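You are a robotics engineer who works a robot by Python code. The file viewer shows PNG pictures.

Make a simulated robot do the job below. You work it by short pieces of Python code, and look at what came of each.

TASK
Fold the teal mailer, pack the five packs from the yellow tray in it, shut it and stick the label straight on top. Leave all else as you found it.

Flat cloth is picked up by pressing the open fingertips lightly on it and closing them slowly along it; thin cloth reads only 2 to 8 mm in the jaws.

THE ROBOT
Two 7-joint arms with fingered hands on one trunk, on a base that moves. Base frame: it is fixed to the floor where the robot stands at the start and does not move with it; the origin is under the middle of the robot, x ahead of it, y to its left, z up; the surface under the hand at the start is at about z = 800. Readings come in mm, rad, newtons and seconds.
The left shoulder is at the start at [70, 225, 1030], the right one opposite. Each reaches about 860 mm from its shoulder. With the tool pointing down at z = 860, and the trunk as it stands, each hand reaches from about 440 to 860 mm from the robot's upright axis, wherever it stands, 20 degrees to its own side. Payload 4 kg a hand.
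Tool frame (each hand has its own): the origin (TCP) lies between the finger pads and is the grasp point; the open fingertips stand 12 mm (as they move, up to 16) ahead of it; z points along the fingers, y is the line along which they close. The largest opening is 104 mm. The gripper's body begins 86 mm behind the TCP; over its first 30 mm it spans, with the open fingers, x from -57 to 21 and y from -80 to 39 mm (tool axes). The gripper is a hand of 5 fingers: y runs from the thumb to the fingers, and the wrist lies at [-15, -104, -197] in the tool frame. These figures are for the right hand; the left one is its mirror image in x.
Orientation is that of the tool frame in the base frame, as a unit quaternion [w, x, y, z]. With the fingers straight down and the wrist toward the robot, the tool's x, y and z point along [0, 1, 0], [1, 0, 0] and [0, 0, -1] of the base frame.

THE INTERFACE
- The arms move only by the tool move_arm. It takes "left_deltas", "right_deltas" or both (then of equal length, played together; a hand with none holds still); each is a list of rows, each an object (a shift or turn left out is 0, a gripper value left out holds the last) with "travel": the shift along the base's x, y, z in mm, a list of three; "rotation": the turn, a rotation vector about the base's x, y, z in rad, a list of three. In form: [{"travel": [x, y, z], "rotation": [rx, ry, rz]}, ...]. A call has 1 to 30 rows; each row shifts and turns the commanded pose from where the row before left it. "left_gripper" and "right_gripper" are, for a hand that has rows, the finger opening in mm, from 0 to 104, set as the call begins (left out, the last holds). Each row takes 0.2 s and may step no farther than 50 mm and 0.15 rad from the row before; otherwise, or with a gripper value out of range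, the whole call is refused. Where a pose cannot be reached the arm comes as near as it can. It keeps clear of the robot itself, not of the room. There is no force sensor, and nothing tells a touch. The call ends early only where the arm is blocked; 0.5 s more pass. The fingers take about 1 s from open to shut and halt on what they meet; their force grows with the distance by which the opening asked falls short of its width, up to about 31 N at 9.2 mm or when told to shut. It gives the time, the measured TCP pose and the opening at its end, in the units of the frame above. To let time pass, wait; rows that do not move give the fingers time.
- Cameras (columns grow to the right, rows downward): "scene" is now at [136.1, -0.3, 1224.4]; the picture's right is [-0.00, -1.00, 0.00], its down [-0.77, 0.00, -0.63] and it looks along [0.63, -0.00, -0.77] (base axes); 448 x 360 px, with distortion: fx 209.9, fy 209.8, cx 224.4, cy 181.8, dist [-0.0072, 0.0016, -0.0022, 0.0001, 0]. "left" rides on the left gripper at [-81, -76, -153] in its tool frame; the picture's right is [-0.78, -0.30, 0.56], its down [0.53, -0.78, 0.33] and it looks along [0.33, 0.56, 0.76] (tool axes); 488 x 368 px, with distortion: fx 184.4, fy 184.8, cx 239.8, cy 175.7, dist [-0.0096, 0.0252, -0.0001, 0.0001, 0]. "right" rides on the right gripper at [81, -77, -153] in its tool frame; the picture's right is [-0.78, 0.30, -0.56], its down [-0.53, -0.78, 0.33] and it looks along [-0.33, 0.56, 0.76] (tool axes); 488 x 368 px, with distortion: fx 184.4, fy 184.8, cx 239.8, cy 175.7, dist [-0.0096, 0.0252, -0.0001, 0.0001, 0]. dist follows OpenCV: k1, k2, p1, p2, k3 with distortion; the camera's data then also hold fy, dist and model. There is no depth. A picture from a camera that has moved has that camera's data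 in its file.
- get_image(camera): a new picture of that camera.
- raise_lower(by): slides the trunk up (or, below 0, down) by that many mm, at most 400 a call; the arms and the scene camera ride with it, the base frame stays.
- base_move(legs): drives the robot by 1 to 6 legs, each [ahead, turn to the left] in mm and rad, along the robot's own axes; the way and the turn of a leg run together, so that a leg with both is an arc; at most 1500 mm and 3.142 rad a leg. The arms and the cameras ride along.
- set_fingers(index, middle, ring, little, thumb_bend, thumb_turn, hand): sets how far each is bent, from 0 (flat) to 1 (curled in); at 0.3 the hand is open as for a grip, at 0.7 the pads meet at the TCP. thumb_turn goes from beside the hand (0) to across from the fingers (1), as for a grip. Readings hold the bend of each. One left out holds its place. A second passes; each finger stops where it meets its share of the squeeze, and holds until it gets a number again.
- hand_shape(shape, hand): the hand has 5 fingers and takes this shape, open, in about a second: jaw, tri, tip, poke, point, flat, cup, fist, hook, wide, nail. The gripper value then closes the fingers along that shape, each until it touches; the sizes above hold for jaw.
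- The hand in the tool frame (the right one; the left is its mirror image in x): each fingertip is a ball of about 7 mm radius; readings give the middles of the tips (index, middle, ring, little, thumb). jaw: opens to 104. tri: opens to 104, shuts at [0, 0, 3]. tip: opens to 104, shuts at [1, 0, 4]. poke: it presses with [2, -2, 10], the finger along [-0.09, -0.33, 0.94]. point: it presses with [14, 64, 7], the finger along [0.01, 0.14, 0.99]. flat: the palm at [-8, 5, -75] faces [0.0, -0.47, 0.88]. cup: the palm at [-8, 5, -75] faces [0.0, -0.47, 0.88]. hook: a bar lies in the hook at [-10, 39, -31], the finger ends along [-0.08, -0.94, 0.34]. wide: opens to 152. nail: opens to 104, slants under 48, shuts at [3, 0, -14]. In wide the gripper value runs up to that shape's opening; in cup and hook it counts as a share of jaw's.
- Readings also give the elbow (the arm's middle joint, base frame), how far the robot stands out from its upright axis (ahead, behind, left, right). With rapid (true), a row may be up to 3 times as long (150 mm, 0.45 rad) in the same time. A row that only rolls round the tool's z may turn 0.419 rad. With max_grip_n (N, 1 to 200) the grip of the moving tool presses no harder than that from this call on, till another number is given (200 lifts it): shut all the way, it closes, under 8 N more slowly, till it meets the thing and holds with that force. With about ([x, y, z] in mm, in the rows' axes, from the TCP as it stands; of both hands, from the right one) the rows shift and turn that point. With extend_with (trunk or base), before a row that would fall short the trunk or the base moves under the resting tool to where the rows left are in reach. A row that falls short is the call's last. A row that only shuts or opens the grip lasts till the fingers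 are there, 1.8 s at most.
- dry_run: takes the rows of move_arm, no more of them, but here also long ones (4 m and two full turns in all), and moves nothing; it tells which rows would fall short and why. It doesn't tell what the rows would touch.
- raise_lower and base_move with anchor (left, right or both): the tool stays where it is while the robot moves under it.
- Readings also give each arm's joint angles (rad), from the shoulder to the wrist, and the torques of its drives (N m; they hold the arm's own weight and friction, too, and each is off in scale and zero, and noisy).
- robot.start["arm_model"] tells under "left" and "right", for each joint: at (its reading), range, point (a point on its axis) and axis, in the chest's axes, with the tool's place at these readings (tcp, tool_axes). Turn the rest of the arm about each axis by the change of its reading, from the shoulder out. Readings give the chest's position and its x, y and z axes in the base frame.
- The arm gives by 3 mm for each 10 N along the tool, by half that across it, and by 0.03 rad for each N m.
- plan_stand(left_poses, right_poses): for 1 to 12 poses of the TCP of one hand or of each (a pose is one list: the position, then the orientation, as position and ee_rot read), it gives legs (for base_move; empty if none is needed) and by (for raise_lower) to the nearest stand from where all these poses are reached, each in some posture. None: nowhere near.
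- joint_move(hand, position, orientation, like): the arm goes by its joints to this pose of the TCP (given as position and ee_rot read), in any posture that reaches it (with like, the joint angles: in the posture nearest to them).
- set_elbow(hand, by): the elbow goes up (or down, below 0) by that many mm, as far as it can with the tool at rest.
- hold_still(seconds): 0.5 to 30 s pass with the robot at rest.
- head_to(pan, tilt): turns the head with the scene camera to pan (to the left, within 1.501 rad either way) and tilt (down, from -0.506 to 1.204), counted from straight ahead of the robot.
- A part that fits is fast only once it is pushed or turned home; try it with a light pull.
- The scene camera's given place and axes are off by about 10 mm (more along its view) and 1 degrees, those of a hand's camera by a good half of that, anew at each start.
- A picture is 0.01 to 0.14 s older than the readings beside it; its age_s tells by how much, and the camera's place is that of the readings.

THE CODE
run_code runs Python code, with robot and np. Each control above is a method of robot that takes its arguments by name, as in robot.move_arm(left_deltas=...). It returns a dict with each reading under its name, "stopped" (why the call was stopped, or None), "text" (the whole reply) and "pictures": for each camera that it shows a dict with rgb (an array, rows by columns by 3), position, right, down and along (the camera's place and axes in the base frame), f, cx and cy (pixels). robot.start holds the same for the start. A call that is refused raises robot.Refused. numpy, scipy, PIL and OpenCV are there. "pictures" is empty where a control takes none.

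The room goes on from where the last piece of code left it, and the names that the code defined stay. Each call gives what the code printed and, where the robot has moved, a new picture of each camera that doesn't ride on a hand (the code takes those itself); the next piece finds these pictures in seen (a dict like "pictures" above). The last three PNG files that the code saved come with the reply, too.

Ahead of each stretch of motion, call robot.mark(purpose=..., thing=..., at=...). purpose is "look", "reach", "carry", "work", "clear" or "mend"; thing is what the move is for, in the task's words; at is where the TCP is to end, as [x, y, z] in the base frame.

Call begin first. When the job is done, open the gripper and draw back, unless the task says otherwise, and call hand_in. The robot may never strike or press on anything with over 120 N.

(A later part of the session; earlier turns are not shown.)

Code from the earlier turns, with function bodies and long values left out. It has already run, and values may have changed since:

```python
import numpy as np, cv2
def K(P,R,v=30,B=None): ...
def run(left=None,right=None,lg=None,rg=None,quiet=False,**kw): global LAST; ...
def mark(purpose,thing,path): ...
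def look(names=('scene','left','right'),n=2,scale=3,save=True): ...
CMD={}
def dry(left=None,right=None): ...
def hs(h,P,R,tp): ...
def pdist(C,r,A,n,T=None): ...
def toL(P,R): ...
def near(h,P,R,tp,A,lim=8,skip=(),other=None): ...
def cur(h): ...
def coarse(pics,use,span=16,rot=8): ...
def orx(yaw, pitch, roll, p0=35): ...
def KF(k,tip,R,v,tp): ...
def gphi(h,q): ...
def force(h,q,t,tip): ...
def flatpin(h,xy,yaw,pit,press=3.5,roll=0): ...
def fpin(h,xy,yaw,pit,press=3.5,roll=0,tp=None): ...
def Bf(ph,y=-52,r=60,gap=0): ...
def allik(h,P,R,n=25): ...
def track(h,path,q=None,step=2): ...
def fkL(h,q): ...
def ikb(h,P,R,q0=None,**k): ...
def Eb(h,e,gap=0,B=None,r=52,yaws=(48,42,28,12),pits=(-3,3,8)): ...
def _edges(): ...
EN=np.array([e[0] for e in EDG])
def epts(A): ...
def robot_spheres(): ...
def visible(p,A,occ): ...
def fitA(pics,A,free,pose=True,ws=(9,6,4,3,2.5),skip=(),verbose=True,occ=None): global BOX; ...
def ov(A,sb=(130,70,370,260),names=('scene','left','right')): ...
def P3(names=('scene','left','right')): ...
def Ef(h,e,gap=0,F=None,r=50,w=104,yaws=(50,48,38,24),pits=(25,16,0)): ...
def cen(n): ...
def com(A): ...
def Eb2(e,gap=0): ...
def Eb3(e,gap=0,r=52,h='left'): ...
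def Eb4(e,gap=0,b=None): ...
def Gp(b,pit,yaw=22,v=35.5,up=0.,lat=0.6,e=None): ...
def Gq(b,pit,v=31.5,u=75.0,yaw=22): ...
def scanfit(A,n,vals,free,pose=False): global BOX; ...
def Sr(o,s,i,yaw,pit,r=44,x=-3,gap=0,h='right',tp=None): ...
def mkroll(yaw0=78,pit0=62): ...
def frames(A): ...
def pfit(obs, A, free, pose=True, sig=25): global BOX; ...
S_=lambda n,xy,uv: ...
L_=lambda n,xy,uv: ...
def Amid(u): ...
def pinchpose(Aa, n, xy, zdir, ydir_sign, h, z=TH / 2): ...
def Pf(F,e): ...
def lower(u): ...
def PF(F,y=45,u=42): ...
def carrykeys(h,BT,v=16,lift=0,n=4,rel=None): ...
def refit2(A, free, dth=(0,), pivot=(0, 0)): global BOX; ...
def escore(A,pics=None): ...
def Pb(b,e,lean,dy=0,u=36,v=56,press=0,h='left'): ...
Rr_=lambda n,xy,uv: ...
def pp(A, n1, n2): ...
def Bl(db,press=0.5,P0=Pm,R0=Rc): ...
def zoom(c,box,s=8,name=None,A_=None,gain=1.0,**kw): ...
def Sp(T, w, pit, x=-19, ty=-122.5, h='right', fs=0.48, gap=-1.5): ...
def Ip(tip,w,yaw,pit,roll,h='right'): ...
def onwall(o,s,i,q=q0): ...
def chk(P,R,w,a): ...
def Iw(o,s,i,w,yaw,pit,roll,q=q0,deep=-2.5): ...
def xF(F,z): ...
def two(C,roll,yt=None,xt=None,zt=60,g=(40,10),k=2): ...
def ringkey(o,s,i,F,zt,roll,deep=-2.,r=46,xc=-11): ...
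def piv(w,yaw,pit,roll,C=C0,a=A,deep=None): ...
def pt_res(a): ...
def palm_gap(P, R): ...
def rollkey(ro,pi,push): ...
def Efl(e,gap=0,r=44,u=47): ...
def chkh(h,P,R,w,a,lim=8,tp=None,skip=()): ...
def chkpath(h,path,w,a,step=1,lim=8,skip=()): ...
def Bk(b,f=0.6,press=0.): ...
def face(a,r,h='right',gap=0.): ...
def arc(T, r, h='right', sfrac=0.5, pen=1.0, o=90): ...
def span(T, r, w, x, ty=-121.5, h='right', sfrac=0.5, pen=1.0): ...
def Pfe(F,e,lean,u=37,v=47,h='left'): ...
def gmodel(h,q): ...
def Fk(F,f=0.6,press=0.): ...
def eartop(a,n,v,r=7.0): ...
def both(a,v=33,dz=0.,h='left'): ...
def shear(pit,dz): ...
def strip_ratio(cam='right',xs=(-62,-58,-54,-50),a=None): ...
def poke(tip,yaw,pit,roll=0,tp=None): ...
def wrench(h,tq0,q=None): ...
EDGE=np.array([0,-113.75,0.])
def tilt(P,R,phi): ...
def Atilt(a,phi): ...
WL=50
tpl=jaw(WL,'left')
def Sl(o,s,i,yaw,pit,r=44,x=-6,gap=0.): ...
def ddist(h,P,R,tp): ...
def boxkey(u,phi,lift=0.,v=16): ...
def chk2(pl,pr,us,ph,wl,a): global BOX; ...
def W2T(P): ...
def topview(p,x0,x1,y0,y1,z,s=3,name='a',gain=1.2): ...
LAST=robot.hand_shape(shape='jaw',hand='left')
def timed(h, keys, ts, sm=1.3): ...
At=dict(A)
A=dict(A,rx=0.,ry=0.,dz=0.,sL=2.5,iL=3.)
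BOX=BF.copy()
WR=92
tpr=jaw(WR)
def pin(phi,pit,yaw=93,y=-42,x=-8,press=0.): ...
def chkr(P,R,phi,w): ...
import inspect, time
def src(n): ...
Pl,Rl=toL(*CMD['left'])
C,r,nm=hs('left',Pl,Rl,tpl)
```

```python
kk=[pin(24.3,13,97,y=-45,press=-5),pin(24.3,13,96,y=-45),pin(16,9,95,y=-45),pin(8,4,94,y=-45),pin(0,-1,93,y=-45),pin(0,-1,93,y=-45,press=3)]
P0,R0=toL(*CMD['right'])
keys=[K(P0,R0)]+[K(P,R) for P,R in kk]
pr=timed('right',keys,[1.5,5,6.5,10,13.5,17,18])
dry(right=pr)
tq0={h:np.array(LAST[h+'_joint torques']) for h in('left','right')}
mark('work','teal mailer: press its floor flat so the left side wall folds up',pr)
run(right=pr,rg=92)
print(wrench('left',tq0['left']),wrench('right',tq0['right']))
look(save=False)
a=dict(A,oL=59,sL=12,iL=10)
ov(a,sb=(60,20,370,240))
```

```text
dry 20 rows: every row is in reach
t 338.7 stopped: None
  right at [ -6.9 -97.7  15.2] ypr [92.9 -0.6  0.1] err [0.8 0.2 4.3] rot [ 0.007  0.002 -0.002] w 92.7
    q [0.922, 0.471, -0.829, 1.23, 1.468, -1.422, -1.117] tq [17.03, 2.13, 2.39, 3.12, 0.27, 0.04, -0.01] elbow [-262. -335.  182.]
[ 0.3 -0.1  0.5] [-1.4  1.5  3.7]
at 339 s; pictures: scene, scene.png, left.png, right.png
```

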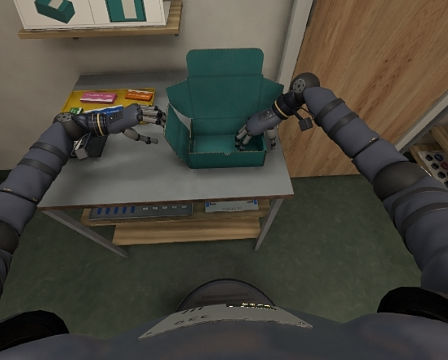

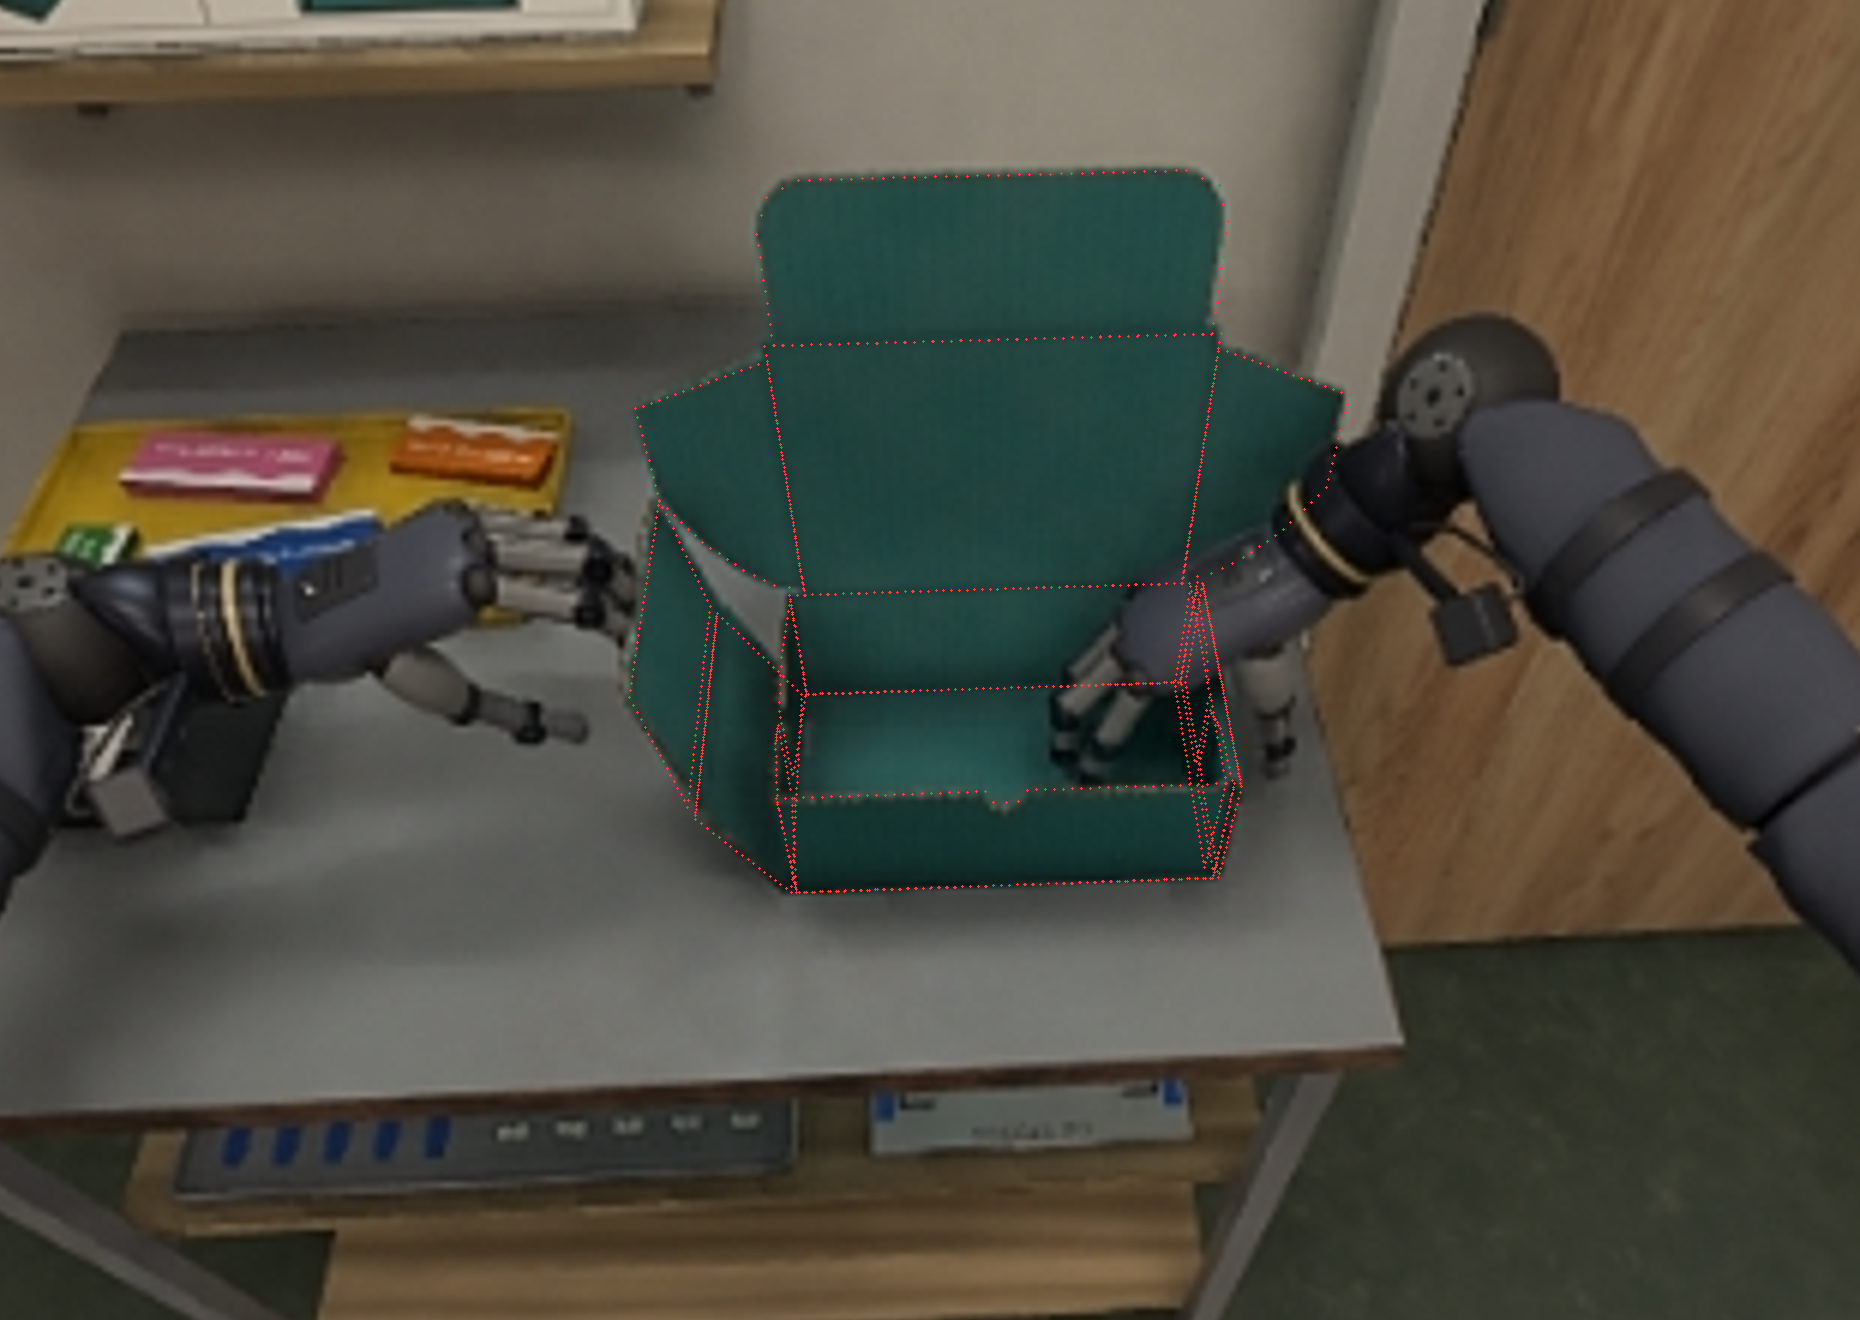

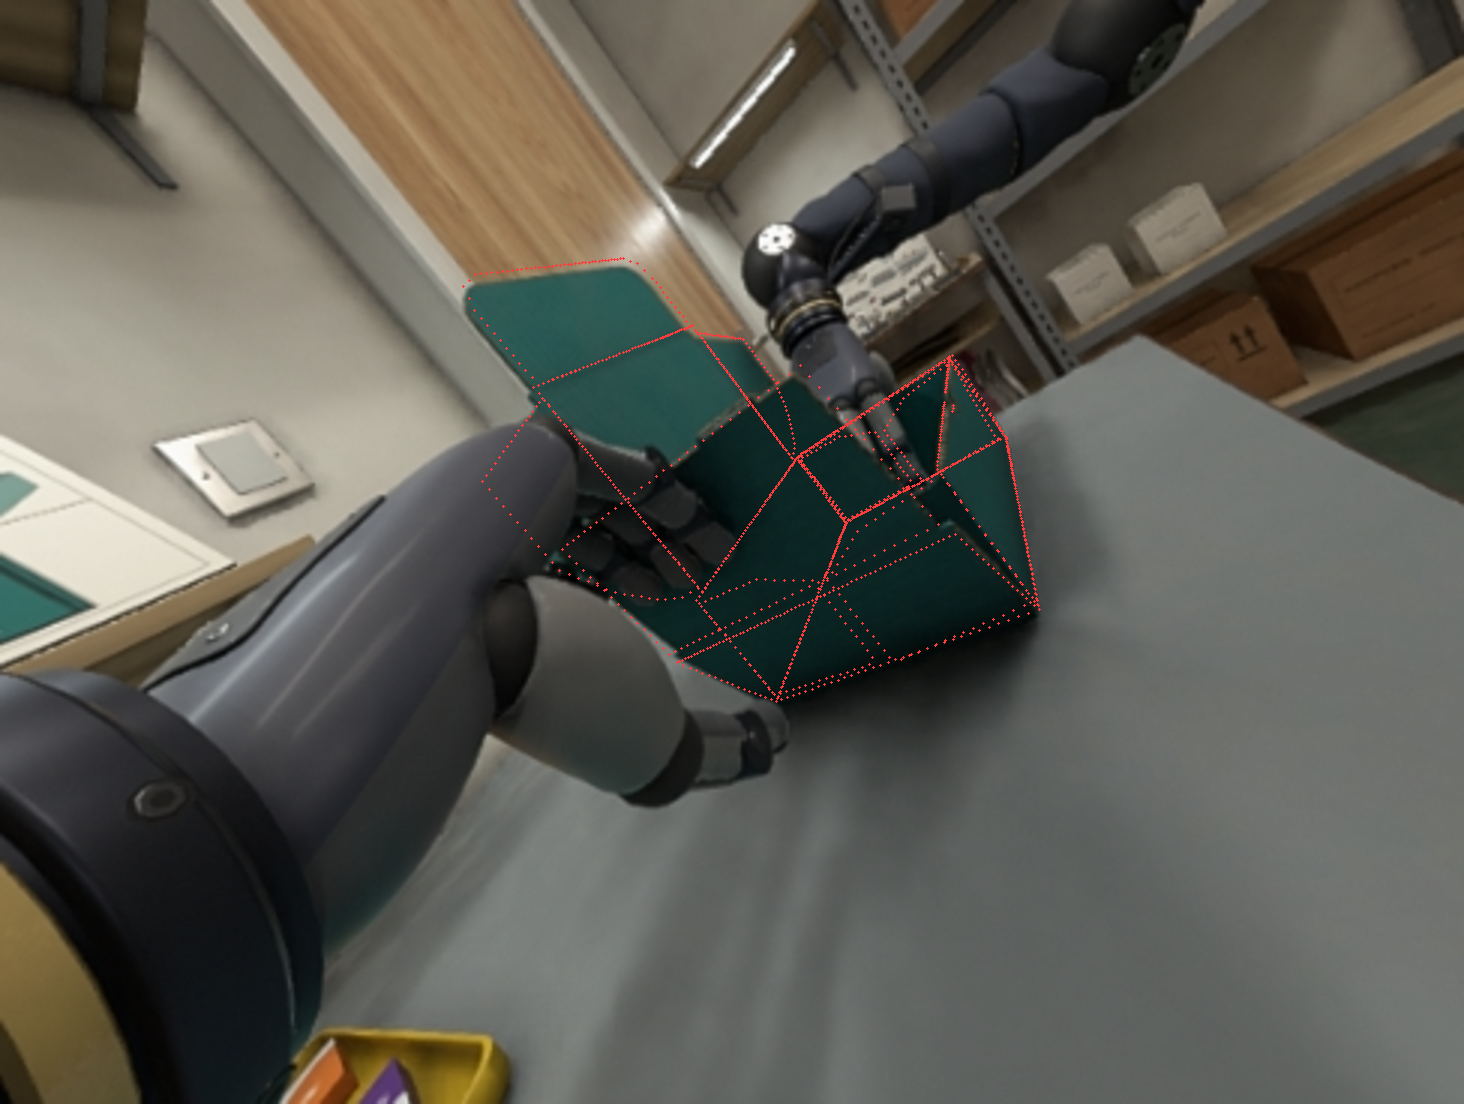

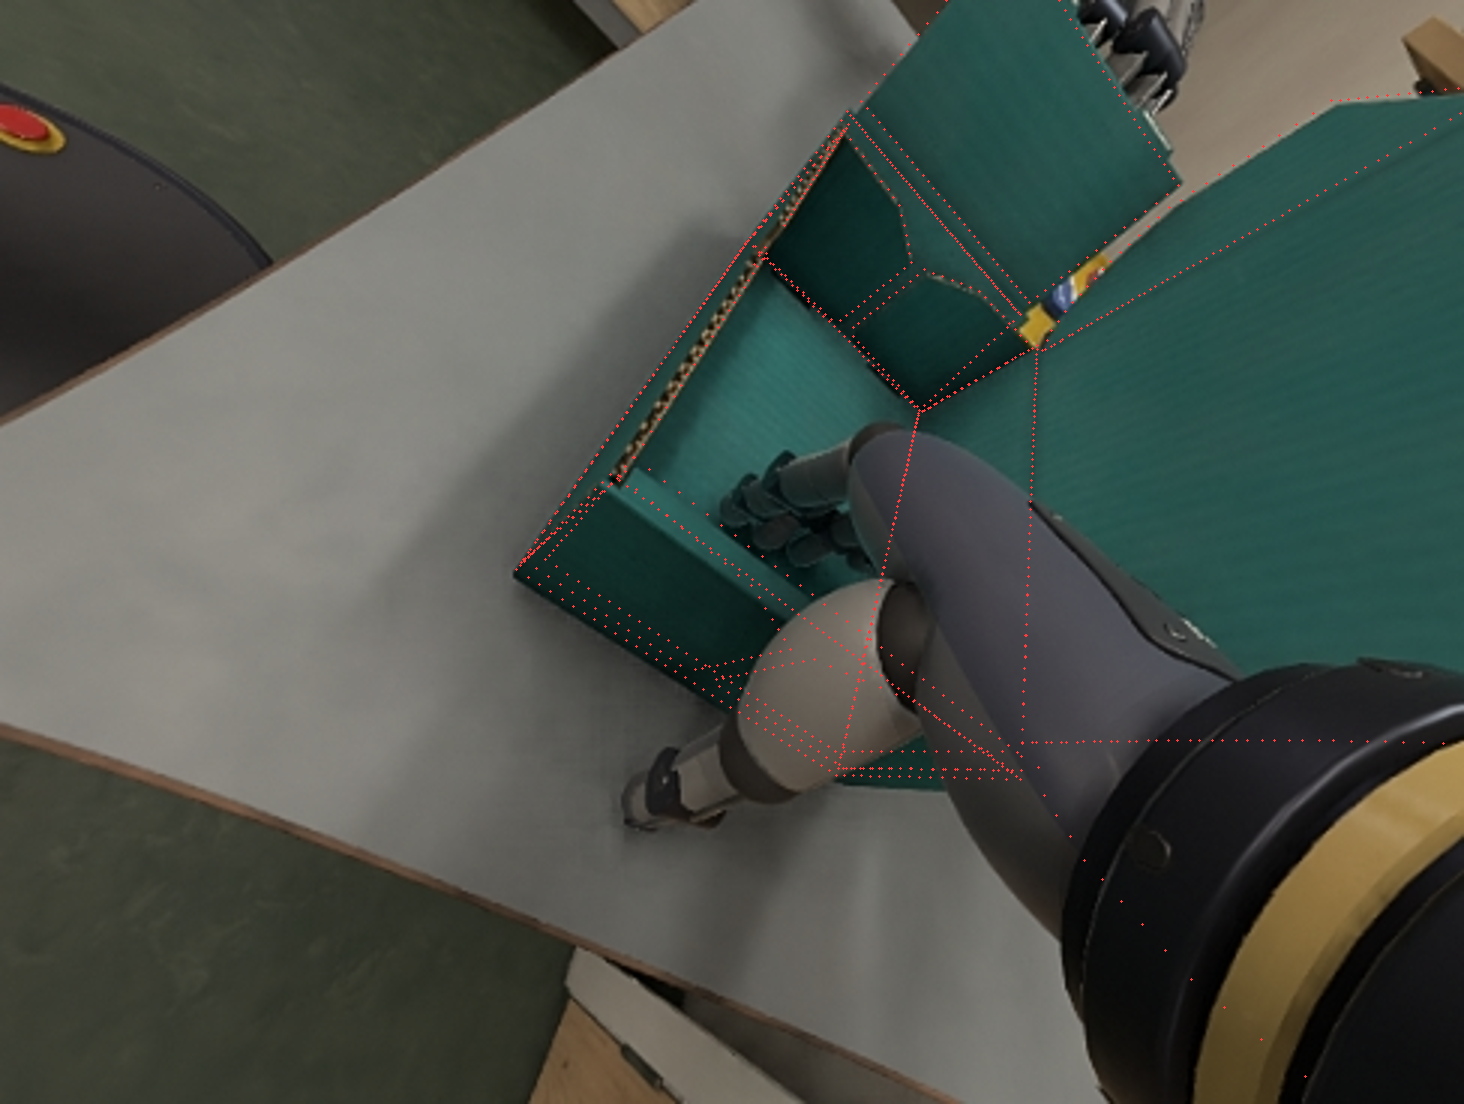

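```python
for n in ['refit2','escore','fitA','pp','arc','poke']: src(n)
A=dict(A,oL=59,sL=12,iL=10)
res=fitA(P3(),A,['oL','sL','iL','F','B','lid','wL','eFL','eBL','tuck'])
print(res if not isinstance(res,tuple) else res[0]); print(BOX)
```

```text
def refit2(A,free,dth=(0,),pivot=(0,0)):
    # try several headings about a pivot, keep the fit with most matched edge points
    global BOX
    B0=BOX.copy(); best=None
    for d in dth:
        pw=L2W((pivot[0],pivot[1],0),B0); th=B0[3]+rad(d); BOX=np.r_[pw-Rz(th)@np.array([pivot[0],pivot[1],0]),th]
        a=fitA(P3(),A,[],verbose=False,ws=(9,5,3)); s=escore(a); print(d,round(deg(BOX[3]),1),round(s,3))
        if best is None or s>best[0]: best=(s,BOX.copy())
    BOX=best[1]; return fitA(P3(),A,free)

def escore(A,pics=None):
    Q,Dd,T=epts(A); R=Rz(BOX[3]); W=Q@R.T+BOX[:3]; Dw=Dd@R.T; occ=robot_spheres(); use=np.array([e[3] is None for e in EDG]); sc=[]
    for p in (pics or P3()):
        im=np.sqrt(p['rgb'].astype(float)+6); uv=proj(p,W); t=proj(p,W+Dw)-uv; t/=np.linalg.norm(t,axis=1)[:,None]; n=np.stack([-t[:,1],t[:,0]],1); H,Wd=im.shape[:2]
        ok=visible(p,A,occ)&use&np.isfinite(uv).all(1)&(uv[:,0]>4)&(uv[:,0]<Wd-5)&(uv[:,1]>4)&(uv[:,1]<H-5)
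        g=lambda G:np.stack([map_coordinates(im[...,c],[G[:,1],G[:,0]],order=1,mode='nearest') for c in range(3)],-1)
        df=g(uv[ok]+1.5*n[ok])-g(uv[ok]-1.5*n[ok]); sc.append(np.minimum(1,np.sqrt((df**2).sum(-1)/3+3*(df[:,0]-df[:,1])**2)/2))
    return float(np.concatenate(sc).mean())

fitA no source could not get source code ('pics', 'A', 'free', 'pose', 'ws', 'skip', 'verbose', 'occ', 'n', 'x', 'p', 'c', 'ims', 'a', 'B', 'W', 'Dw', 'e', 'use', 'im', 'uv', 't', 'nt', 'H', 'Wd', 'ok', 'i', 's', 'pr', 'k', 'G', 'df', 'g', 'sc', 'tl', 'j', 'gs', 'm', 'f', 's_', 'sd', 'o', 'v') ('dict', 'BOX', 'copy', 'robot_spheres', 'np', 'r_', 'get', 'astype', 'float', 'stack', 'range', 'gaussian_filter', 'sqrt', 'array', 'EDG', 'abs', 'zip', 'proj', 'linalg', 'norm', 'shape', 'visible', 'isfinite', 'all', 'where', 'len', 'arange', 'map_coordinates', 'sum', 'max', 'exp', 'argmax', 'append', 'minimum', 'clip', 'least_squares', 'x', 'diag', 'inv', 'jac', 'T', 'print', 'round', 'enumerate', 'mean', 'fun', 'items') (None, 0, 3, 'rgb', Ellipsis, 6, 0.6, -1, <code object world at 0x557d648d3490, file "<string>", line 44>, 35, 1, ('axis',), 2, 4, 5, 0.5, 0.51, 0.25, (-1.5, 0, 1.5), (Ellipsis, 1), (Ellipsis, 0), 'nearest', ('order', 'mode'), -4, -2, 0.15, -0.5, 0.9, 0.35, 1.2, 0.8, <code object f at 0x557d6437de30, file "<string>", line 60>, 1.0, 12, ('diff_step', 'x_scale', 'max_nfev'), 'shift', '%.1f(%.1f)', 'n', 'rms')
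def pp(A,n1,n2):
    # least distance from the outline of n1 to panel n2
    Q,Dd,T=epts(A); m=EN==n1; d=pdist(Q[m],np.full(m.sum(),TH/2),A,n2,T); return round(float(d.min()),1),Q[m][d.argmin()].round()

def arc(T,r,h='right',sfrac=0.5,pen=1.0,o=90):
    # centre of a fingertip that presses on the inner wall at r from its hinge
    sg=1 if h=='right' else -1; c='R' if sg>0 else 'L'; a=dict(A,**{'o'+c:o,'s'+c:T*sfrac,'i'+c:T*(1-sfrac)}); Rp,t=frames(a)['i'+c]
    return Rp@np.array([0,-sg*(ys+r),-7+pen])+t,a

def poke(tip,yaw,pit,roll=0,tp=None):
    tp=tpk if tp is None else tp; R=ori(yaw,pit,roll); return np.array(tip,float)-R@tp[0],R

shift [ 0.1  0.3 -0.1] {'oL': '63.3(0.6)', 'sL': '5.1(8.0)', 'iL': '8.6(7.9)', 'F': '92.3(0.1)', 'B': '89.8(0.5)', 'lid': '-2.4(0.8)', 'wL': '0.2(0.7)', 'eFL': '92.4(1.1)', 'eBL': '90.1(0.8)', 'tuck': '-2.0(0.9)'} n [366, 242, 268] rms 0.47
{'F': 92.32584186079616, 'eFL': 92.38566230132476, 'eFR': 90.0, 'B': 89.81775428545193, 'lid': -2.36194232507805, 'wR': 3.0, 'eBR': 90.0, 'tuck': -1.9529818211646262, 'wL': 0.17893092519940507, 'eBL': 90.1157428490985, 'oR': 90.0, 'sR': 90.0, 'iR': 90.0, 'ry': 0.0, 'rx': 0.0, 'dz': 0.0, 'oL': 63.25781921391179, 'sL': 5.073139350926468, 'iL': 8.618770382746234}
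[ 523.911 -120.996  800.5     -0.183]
at 339 s; pictures: none, as the robot has not moved
```

```python
A=res
print(escore(A))
for o,s,i in [(63,6,8),(68,12,12),(72,15,15),(76,20,18),(82,27,23),(89,36,33),(90,45,44),(90,60,60),(90,75,75)]:
    a=dict(A,oL=o,sL=s,iL=i); print(o,s,i,pp(a,'iL','wL'),pp(a,'wL','iL'),pp(a,'iL','lid'),pp(a,'oL','wL'),pp(a,'iL','B'),pp(a,'iL','F'))
Q,Dd,T=epts(A)
print(Q[EN=='iL'][:,0].min(),Q[EN=='iL'][:,0].max(), Q[EN=='oL'][:,0].max())
print(Q[EN=='wL'][::6].round(1))
```

```text
0.8966801916804324
63 6 8 (4.5, array([ 67., 159., 120.])) (4.5, array([ 74., 158., 122.])) (44.9, array([ 66., 148.,  73.])) (27.8, array([ 71., 144.,  63.])) (36.8, array([ 66., 148.,  73.])) (36.5, array([-66., 148.,  73.]))
68 12 12 (2.2, array([ 68., 140.,  99.])) (2.5, array([ 73., 138.,  98.])) (36.0, array([ 66., 139., 144.])) (22.6, array([ 71., 139.,  66.])) (29.7, array([ 69., 141.,  79.])) (29.4, array([-66., 141.,  76.]))
72 15 15 (1.5, array([ 69., 132.,  94.])) (1.8, array([ 72., 134.,  93.])) (19.4, array([ 66., 122., 144.])) (18.7, array([ 71., 134.,  68.])) (24.0, array([ 69., 135.,  81.])) (23.8, array([-69., 135.,  81.]))
76 20 18 (1.0, array([ 69., 126.,  88.])) (1.6, array([ 72., 124.,  86.])) (6.2, array([ 66., 102., 141.])) (15.0, array([ 71., 130.,  69.])) (18.1, array([ 69., 128.,  82.])) (17.9, array([-69., 128.,  82.]))
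82 27 23 (0.5, array([ 69., 118.,  83.])) (0.5, array([ 72., 119.,  83.])) (2.6, array([ 68., 101., 102.])) (9.9, array([ 71., 122.,  70.])) (10.2, array([ 69., 118.,  83.])) (9.8, array([-69., 118.,  83.]))
89 36 33 (0.5, array([ 69., 107.,  81.])) (0.5, array([ 72., 109.,  79.])) (0.9, array([ 69., 101.,  84.])) (6.7, array([ 71., 114.,  71.])) (5.3, array([ 69., 107.,  81.])) (4.0, array([-66., 110.,  80.]))
90 45 44 (0.4, array([ 69., 104.,  79.])) (0.6, array([ 72., 109.,  79.])) (0.7, array([69., 98., 80.])) (6.4, array([ 71., 113.,  71.])) (3.6, array([ 69., 104.,  79.])) (2.8, array([-69., 104.,  79.]))
90 60 60 (0.7, array([ 69., 104.,  76.])) (0.5, array([ 72., 104.,  78.])) (0.7, array([69., 98., 73.])) (6.4, array([ 71., 113.,  71.])) (0.5, array([69., 98., 73.])) (-2.2, array([-69.,  93.,  70.]))
90 75 75 (2.7, array([ 69., 104.,  73.])) (1.1, array([ 72., 104.,  78.])) (1.4, array([ 69., 104.,  73.])) (6.4, array([ 71., 113.,  71.])) (0.2, array([ 69., 104.,  73.])) (-2.1, array([-69., 101.,  68.]))
-69.15000291304155 69.15000291304155 71.4000015258789
[[ 71.8 104.1  77.8]
 [ 72.4 133.8  93.4]
 [ 73.6 157.7 121.6]
 [ 75.1 165.9 156. ]
 [ 76.5 156.3 187.4]
 [ 77.2 117.7 200.8]
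 [ 76.4 101.6 182.5]
 [ 74.6 101.6 141.7]
 [ 72.8 101.6 100.9]]
at 339 s; pictures: none, as the robot has not moved
```

```python
kl=[Sl(74,14,14,87,46),Sl(84,24,22,90,38),Sl(90,34,33,90,30),Sl(90,45,44,90,25)]
for (P,R),(o,s,i) in zip(kl,[(74,14,14),(84,24,22),(90,34,33),(90,45,44)]): chkh('left',P,R,WL,dict(A,oL=o,sL=s,iL=i),lim=12)
for T in (103,115,128,140):
    P,R,a=span(T,42,46,-4,h='left'); chkh('left',P,R,46,a,lim=12)
for T in (103,115,128,140):
    P,R,a=span(T,42,50,-4,h='left'); chkh('left',P,R,50,a,lim=12)
pl=timed('left',[K(P,R) for P,R in kl],[7,13,18,22])
dry(left=pl); print([round(ddist('left',P,R,tpl)[0] if isinstance(ddist('left',P,R,tpl),tuple) else ddist('left',P,R,tpl)) for P,R in pl[::3]])
```

```text
l 50 [-87.  46.   0.] [ -1. 157. 103.] idx [ -6. 132. 123.] thumb [ -2. 178.  78.] ['iL~tip0 -0']
l 50 [-90.  38.  -0.] [ -0. 124. 103.] idx [ -6.  97. 120.] thumb [ -0. 148.  81.] ['iL~tip1 -0']
l 50 [-90.  30.   0.] [ -0. 101.  93.] idx [ -6.  72. 105.] thumb [ -0. 128.  74.] ['oL~tip4 7', 'sL~tip4 7', 'iL~tip1 0']
l 50 [-90.  25.   0.] [-0. 94. 78.] idx [-6. 64. 89.] thumb [ -0. 123.  62.] ['eFL~tip4 9', 'eBL~tip4 6', 'oL~tip4 1', 'sL~tip4 7', 'iL~tip1 -0']
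l 46 [-90.   21.6   0. ] [-4. 94. 69.] idx [-10.  65.  77.] thumb [ -4. 122.  55.] ['eFL~tip4 6', 'eBL~tip4 6', 'oL~tip4 0', 'sL~tip_ip 11', 'iL~tip1 -1']
l 46 [-90.   24.2   0. ] [-4. 95. 58.] idx [-10.  66.  67.] thumb [ -4. 122.  43.] ['eFL~tip4 6', 'eBL~tip4 6', 'oL~tip4 0', 'iL~tip1 -1']
l 46 [-90.  31.   0.] [-4. 96. 45.] idx [-10.  69.  57.] thumb [ -4. 122.  27.] ['eFL~tip4 6', 'eBL~tip4 6', 'oL~tip4 0', 'iL~tip0 -1']
l 46 [-90.  39.   0.] [-4. 99. 33.] idx [-10.  74.  49.] thumb [ -4. 122.  12.] ['base~tip4 5', 'eFL~tip4 6', 'eBL~tip4 6', 'oL~tip4 0', 'sL~mid3 8', 'iL~tip0 -1', 'TABLE~tip4 4']
l 50 [-90.   29.5   0. ] [-4. 94. 64.] idx [-10.  65.  77.] thumb [ -4. 122.  45.] ['eFL~tip4 6', 'eBL~tip4 6', 'oL~tip4 0', 'iL~tip1 -1']
l 50 [-90.   31.4   0. ] [-4. 95. 54.] idx [-10.  66.  67.] thumb [ -4. 122.  34.] ['eFL~tip4 6', 'eBL~tip4 6', 'oL~tip4 0', 'iL~tip1 -1']
l 50 [-90.   36.6   0. ] [-4. 97. 41.] idx [-10.  69.  57.] thumb [ -4. 122.  20.] ['base~tip4 12', 'eFL~tip4 6', 'eBL~tip4 6', 'oL~tip4 0', 'iL~tip0 -1']
l 50 [-90.   43.3   0. ] [-4. 99. 30.] idx [-10.  74.  49.] thumb [ -4. 122.   6.] ['base~tip4 1', 'eFL~tip4 6', 'eBL~tip4 6', 'oL~tip4 0', 'sL~mid3 4', 'iL~tip3 -1', 'TABLE~tip4 -2']
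dry 24 rows: every row is in reach
Traceback (most recent call last):
  File "code224", line 8, in <module>
    dry(left=pl); print([round(ddist('left',P,R,tpl)[0] if isinstance(ddist('left',P,R,tpl),tuple) else ddist('left',P,R,tpl)) for P,R in pl[::3]])
                         ~~~~~^^^^^^^^^^^^^^^^^^^^^^^^^^^^^^^^^^^^^^^^^^^^^^^^^^^^^^^^^^^^^^^^^^^^^^^^^^^^^^^^^^^^^^^^^^^^^^^^
TypeError: type str doesn't define __round__ method
at 339 s; pictures: scene
```

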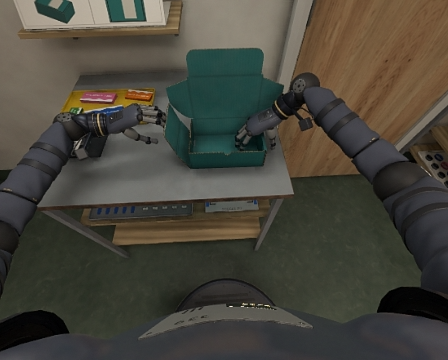

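```python
print([ddist('left',P,R,tpl) for P,R in pl[::6]])
pl=timed('left',[K(P,R) for P,R in kl[:2]],[7,13])
pr=timed('right',[K(*pin(0,-1,93,y=-45,press=5))],[2])
mark('work','teal mailer: raise the left side wall and roll it in',pl)
tq0={h:np.array(LAST[h+'_joint torques']) for h in('left','right')}
run(left=pl,right=pr)
print(wrench('left',tq0['left']),wrench('right',tq0['right']))
look(save=False)
A=fitA(P3(),dict(A,oL=85,sL=20,iL=22),['oL','sL','iL','F','B','lid','wL','tuck']); print(escore(A))
ov(A,sb=(120,30,320,190))
```

```text
['disp~wrist 36 low~tip4 60', 'disp~wrist 48 low~tip4 69', 'disp~wrist 93 low~tip4 74', 'disp~wrist 137 low~tip4 66']
t 342.2 stopped: None
  left at [ -2.  123.7 102.8] ypr [-89.9  38.3  -0. ] err [-2.  -0.1 -0.5] rot [-0.006  0.     0.001] w 49.7
    q [0.906, 0.536, -0.787, 1.107, 2.182, -1.295, -1.431] tq [22.32, 1.41, 6.33, 5.65, 0.93, 0.31, -0.09] elbow [-289.  403.  185.]
  right at [ -6.4 -97.7  15. ] ypr [93.  -0.3 -0.3] err [1.3 0.2 6.1] rot [ 0.012 -0.004  0.001] w 92.8
    q [0.918, 0.471, -0.827, 1.227, 1.468, -1.415, -1.124] tq [15.2, 0.96, 1.74, 2.63, 0.23, 0.16, -0.01] elbow [-262. -340.  184.]
[-3.9  6.9  0.3] [-0.6 -1.6  3.2]
shift [ 0.3 -0.   0. ] {'oL': '89.5(0.6)', 'sL': '21.4(8.4)', 'iL': '13.0(8.5)', 'F': '92.7(0.1)', 'B': '88.8(0.7)', 'lid': '-0.4(1.1)', 'wL': '1.6(1.1)', 'tuck': '-1.8(1.0)'} n [283, 218, 262] rms 0.49
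0.8941084500139624
at 342 s; pictures: scene, scene.png, left.png, right.png
```

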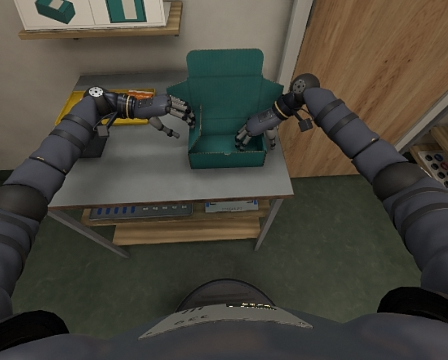

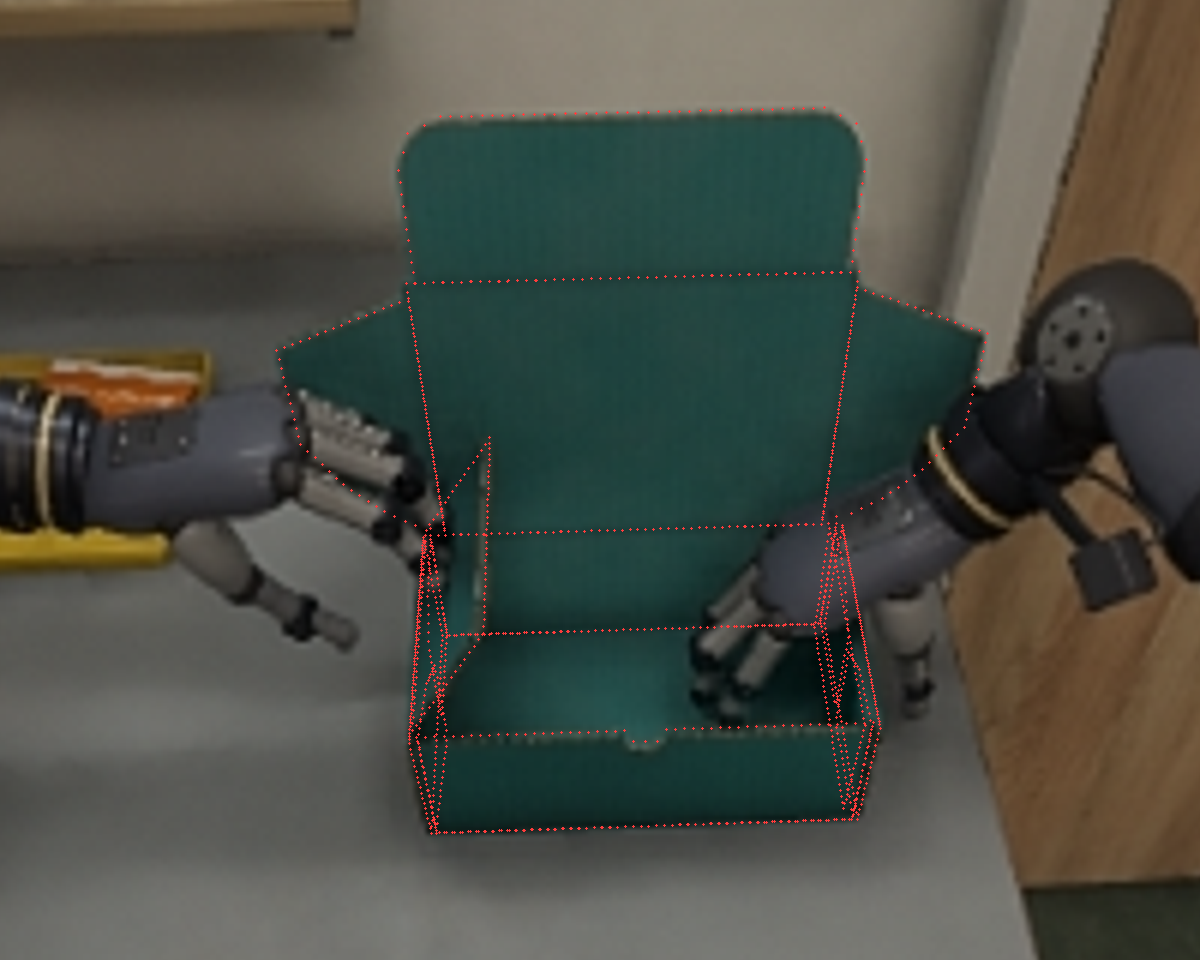

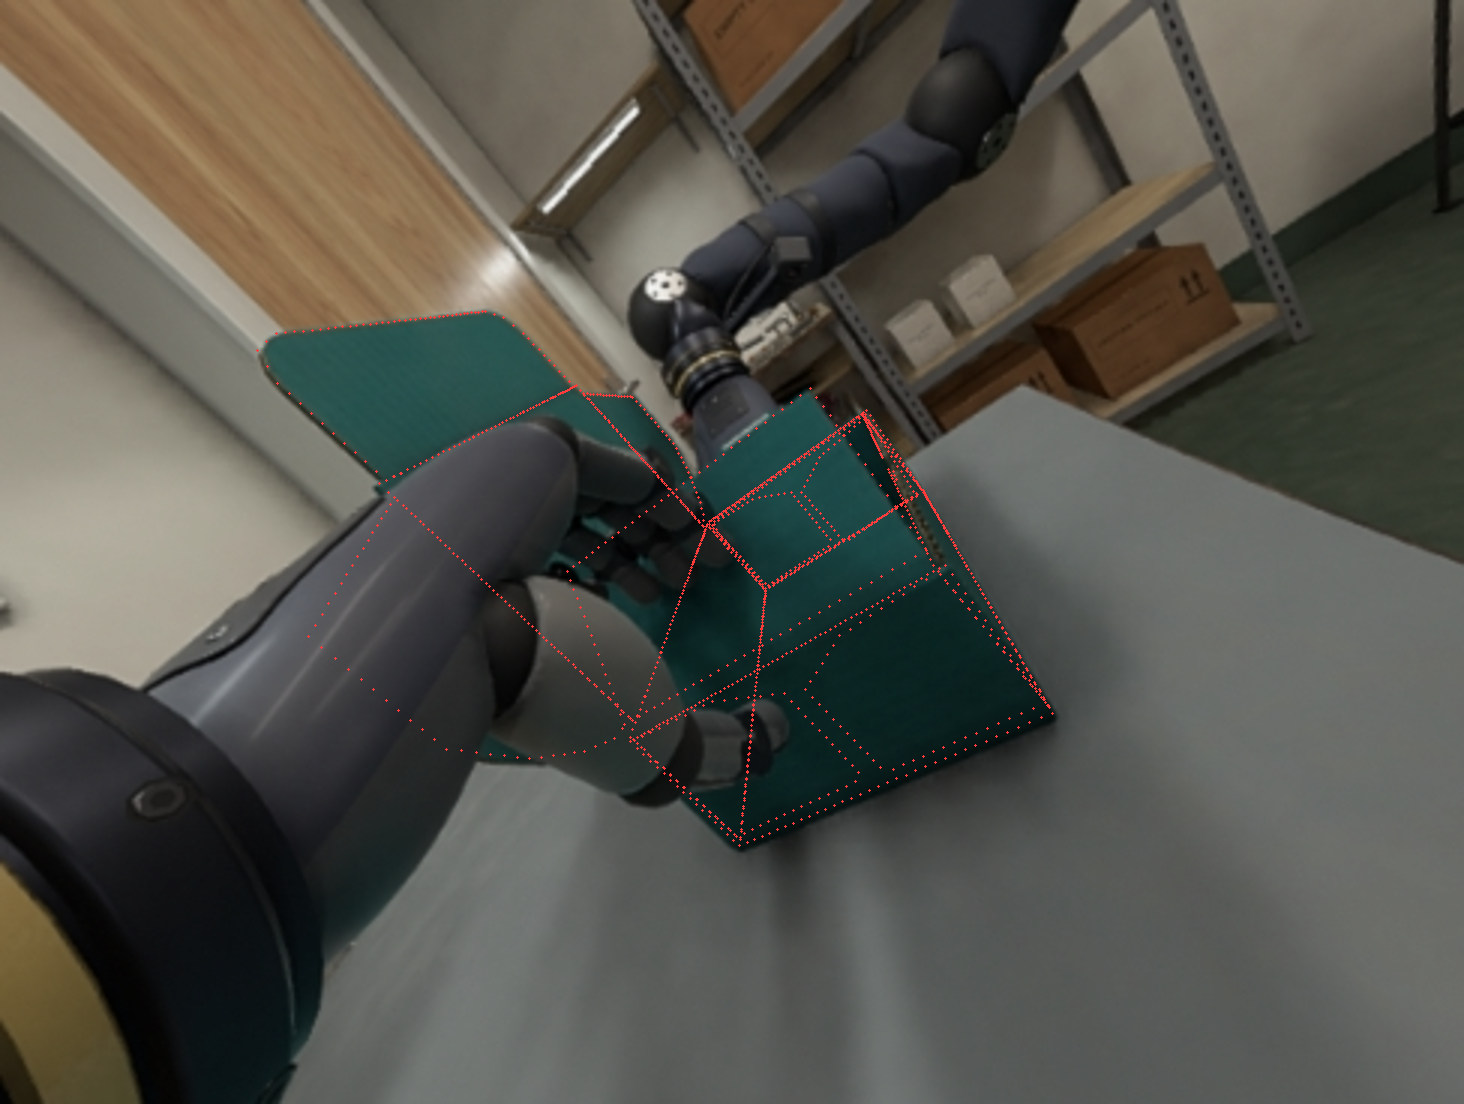

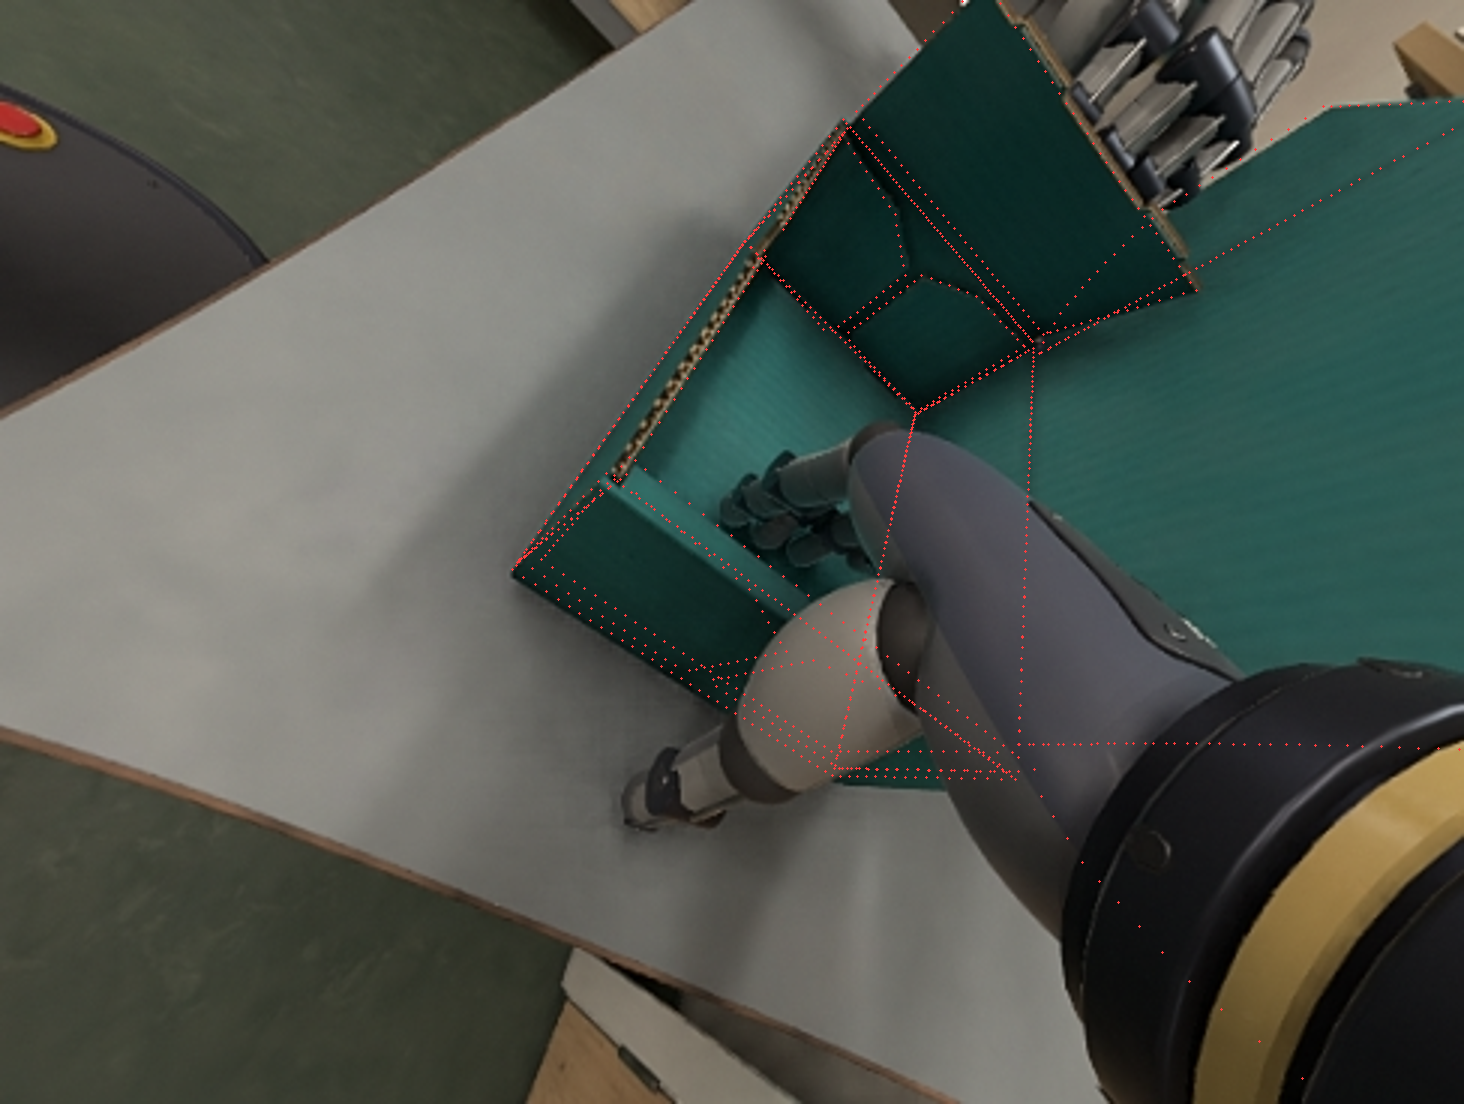

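```python
ks=[Sl(90,34,33,90,30,x=-8),Sl(90,45,44,90,26,x=-9)]
for T in (104,118):
    P,R,a=span(T,42,50,-3,h='left'); ks.append((P,R)); chkh('left',P,R,50,a,lim=8)
pl=timed('left',[K(P,R) for P,R in ks],[5,9,12.5,16])
dry(left=pl)
mark('work','teal mailer: roll the left inner wall over the ears',pl)
run(left=pl)
look(save=False)
A=fitA(P3(),dict(A,oL=90,sL=59,iL=59),['oL','sL','iL','F','B','lid','wL','tuck']); print(escore(A))
ov(A,sb=(120,30,320,190))
```

```text
l 50 [-90.   29.5   0. ] [-3. 94. 63.] idx [-9. 65. 76.] thumb [ -3. 122.  45.] ['eFL~tip4 6', 'eBL~tip4 6', 'oL~tip4 0', 'iL~tip1 -1']
l 50 [-90.   32.3   0. ] [-3. 95. 51.] idx [-9. 66. 65.] thumb [ -3. 122.  31.] ['eFL~tip4 6', 'eBL~tip4 5', 'oL~tip4 0', 'iL~tip0 -1']
dry 18 rows: every row is in reach
t 346.4 stopped: None
  left at [-3.9 94.6 51.7] ypr [-89.9  32.4   0.1] err [-0.9 -0.6  0.9] rot [-0.002 -0.002  0.002] w 51.2
    q [0.892, 0.483, -0.871, 1.096, 2.087, -1.208, -1.438] tq [20.41, 1.64, 5.5, 4.92, 0.45, 0.08, -0.06] elbow [-284.  389.  174.]
shift [0.3 1.2 0.1] {'oL': '90.1(0.4)', 'sL': '63.6(3.6)', 'iL': '51.7(4.0)', 'F': '92.8(0.2)', 'B': '88.0(0.7)', 'lid': '1.5(1.1)', 'wL': '-1.1(0.8)', 'tuck': '-3.4(0.9)'} n [295, 228, 213] rms 0.52
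0.871258390538322
at 346 s; pictures: scene, scene.png, left.png, right.png
```

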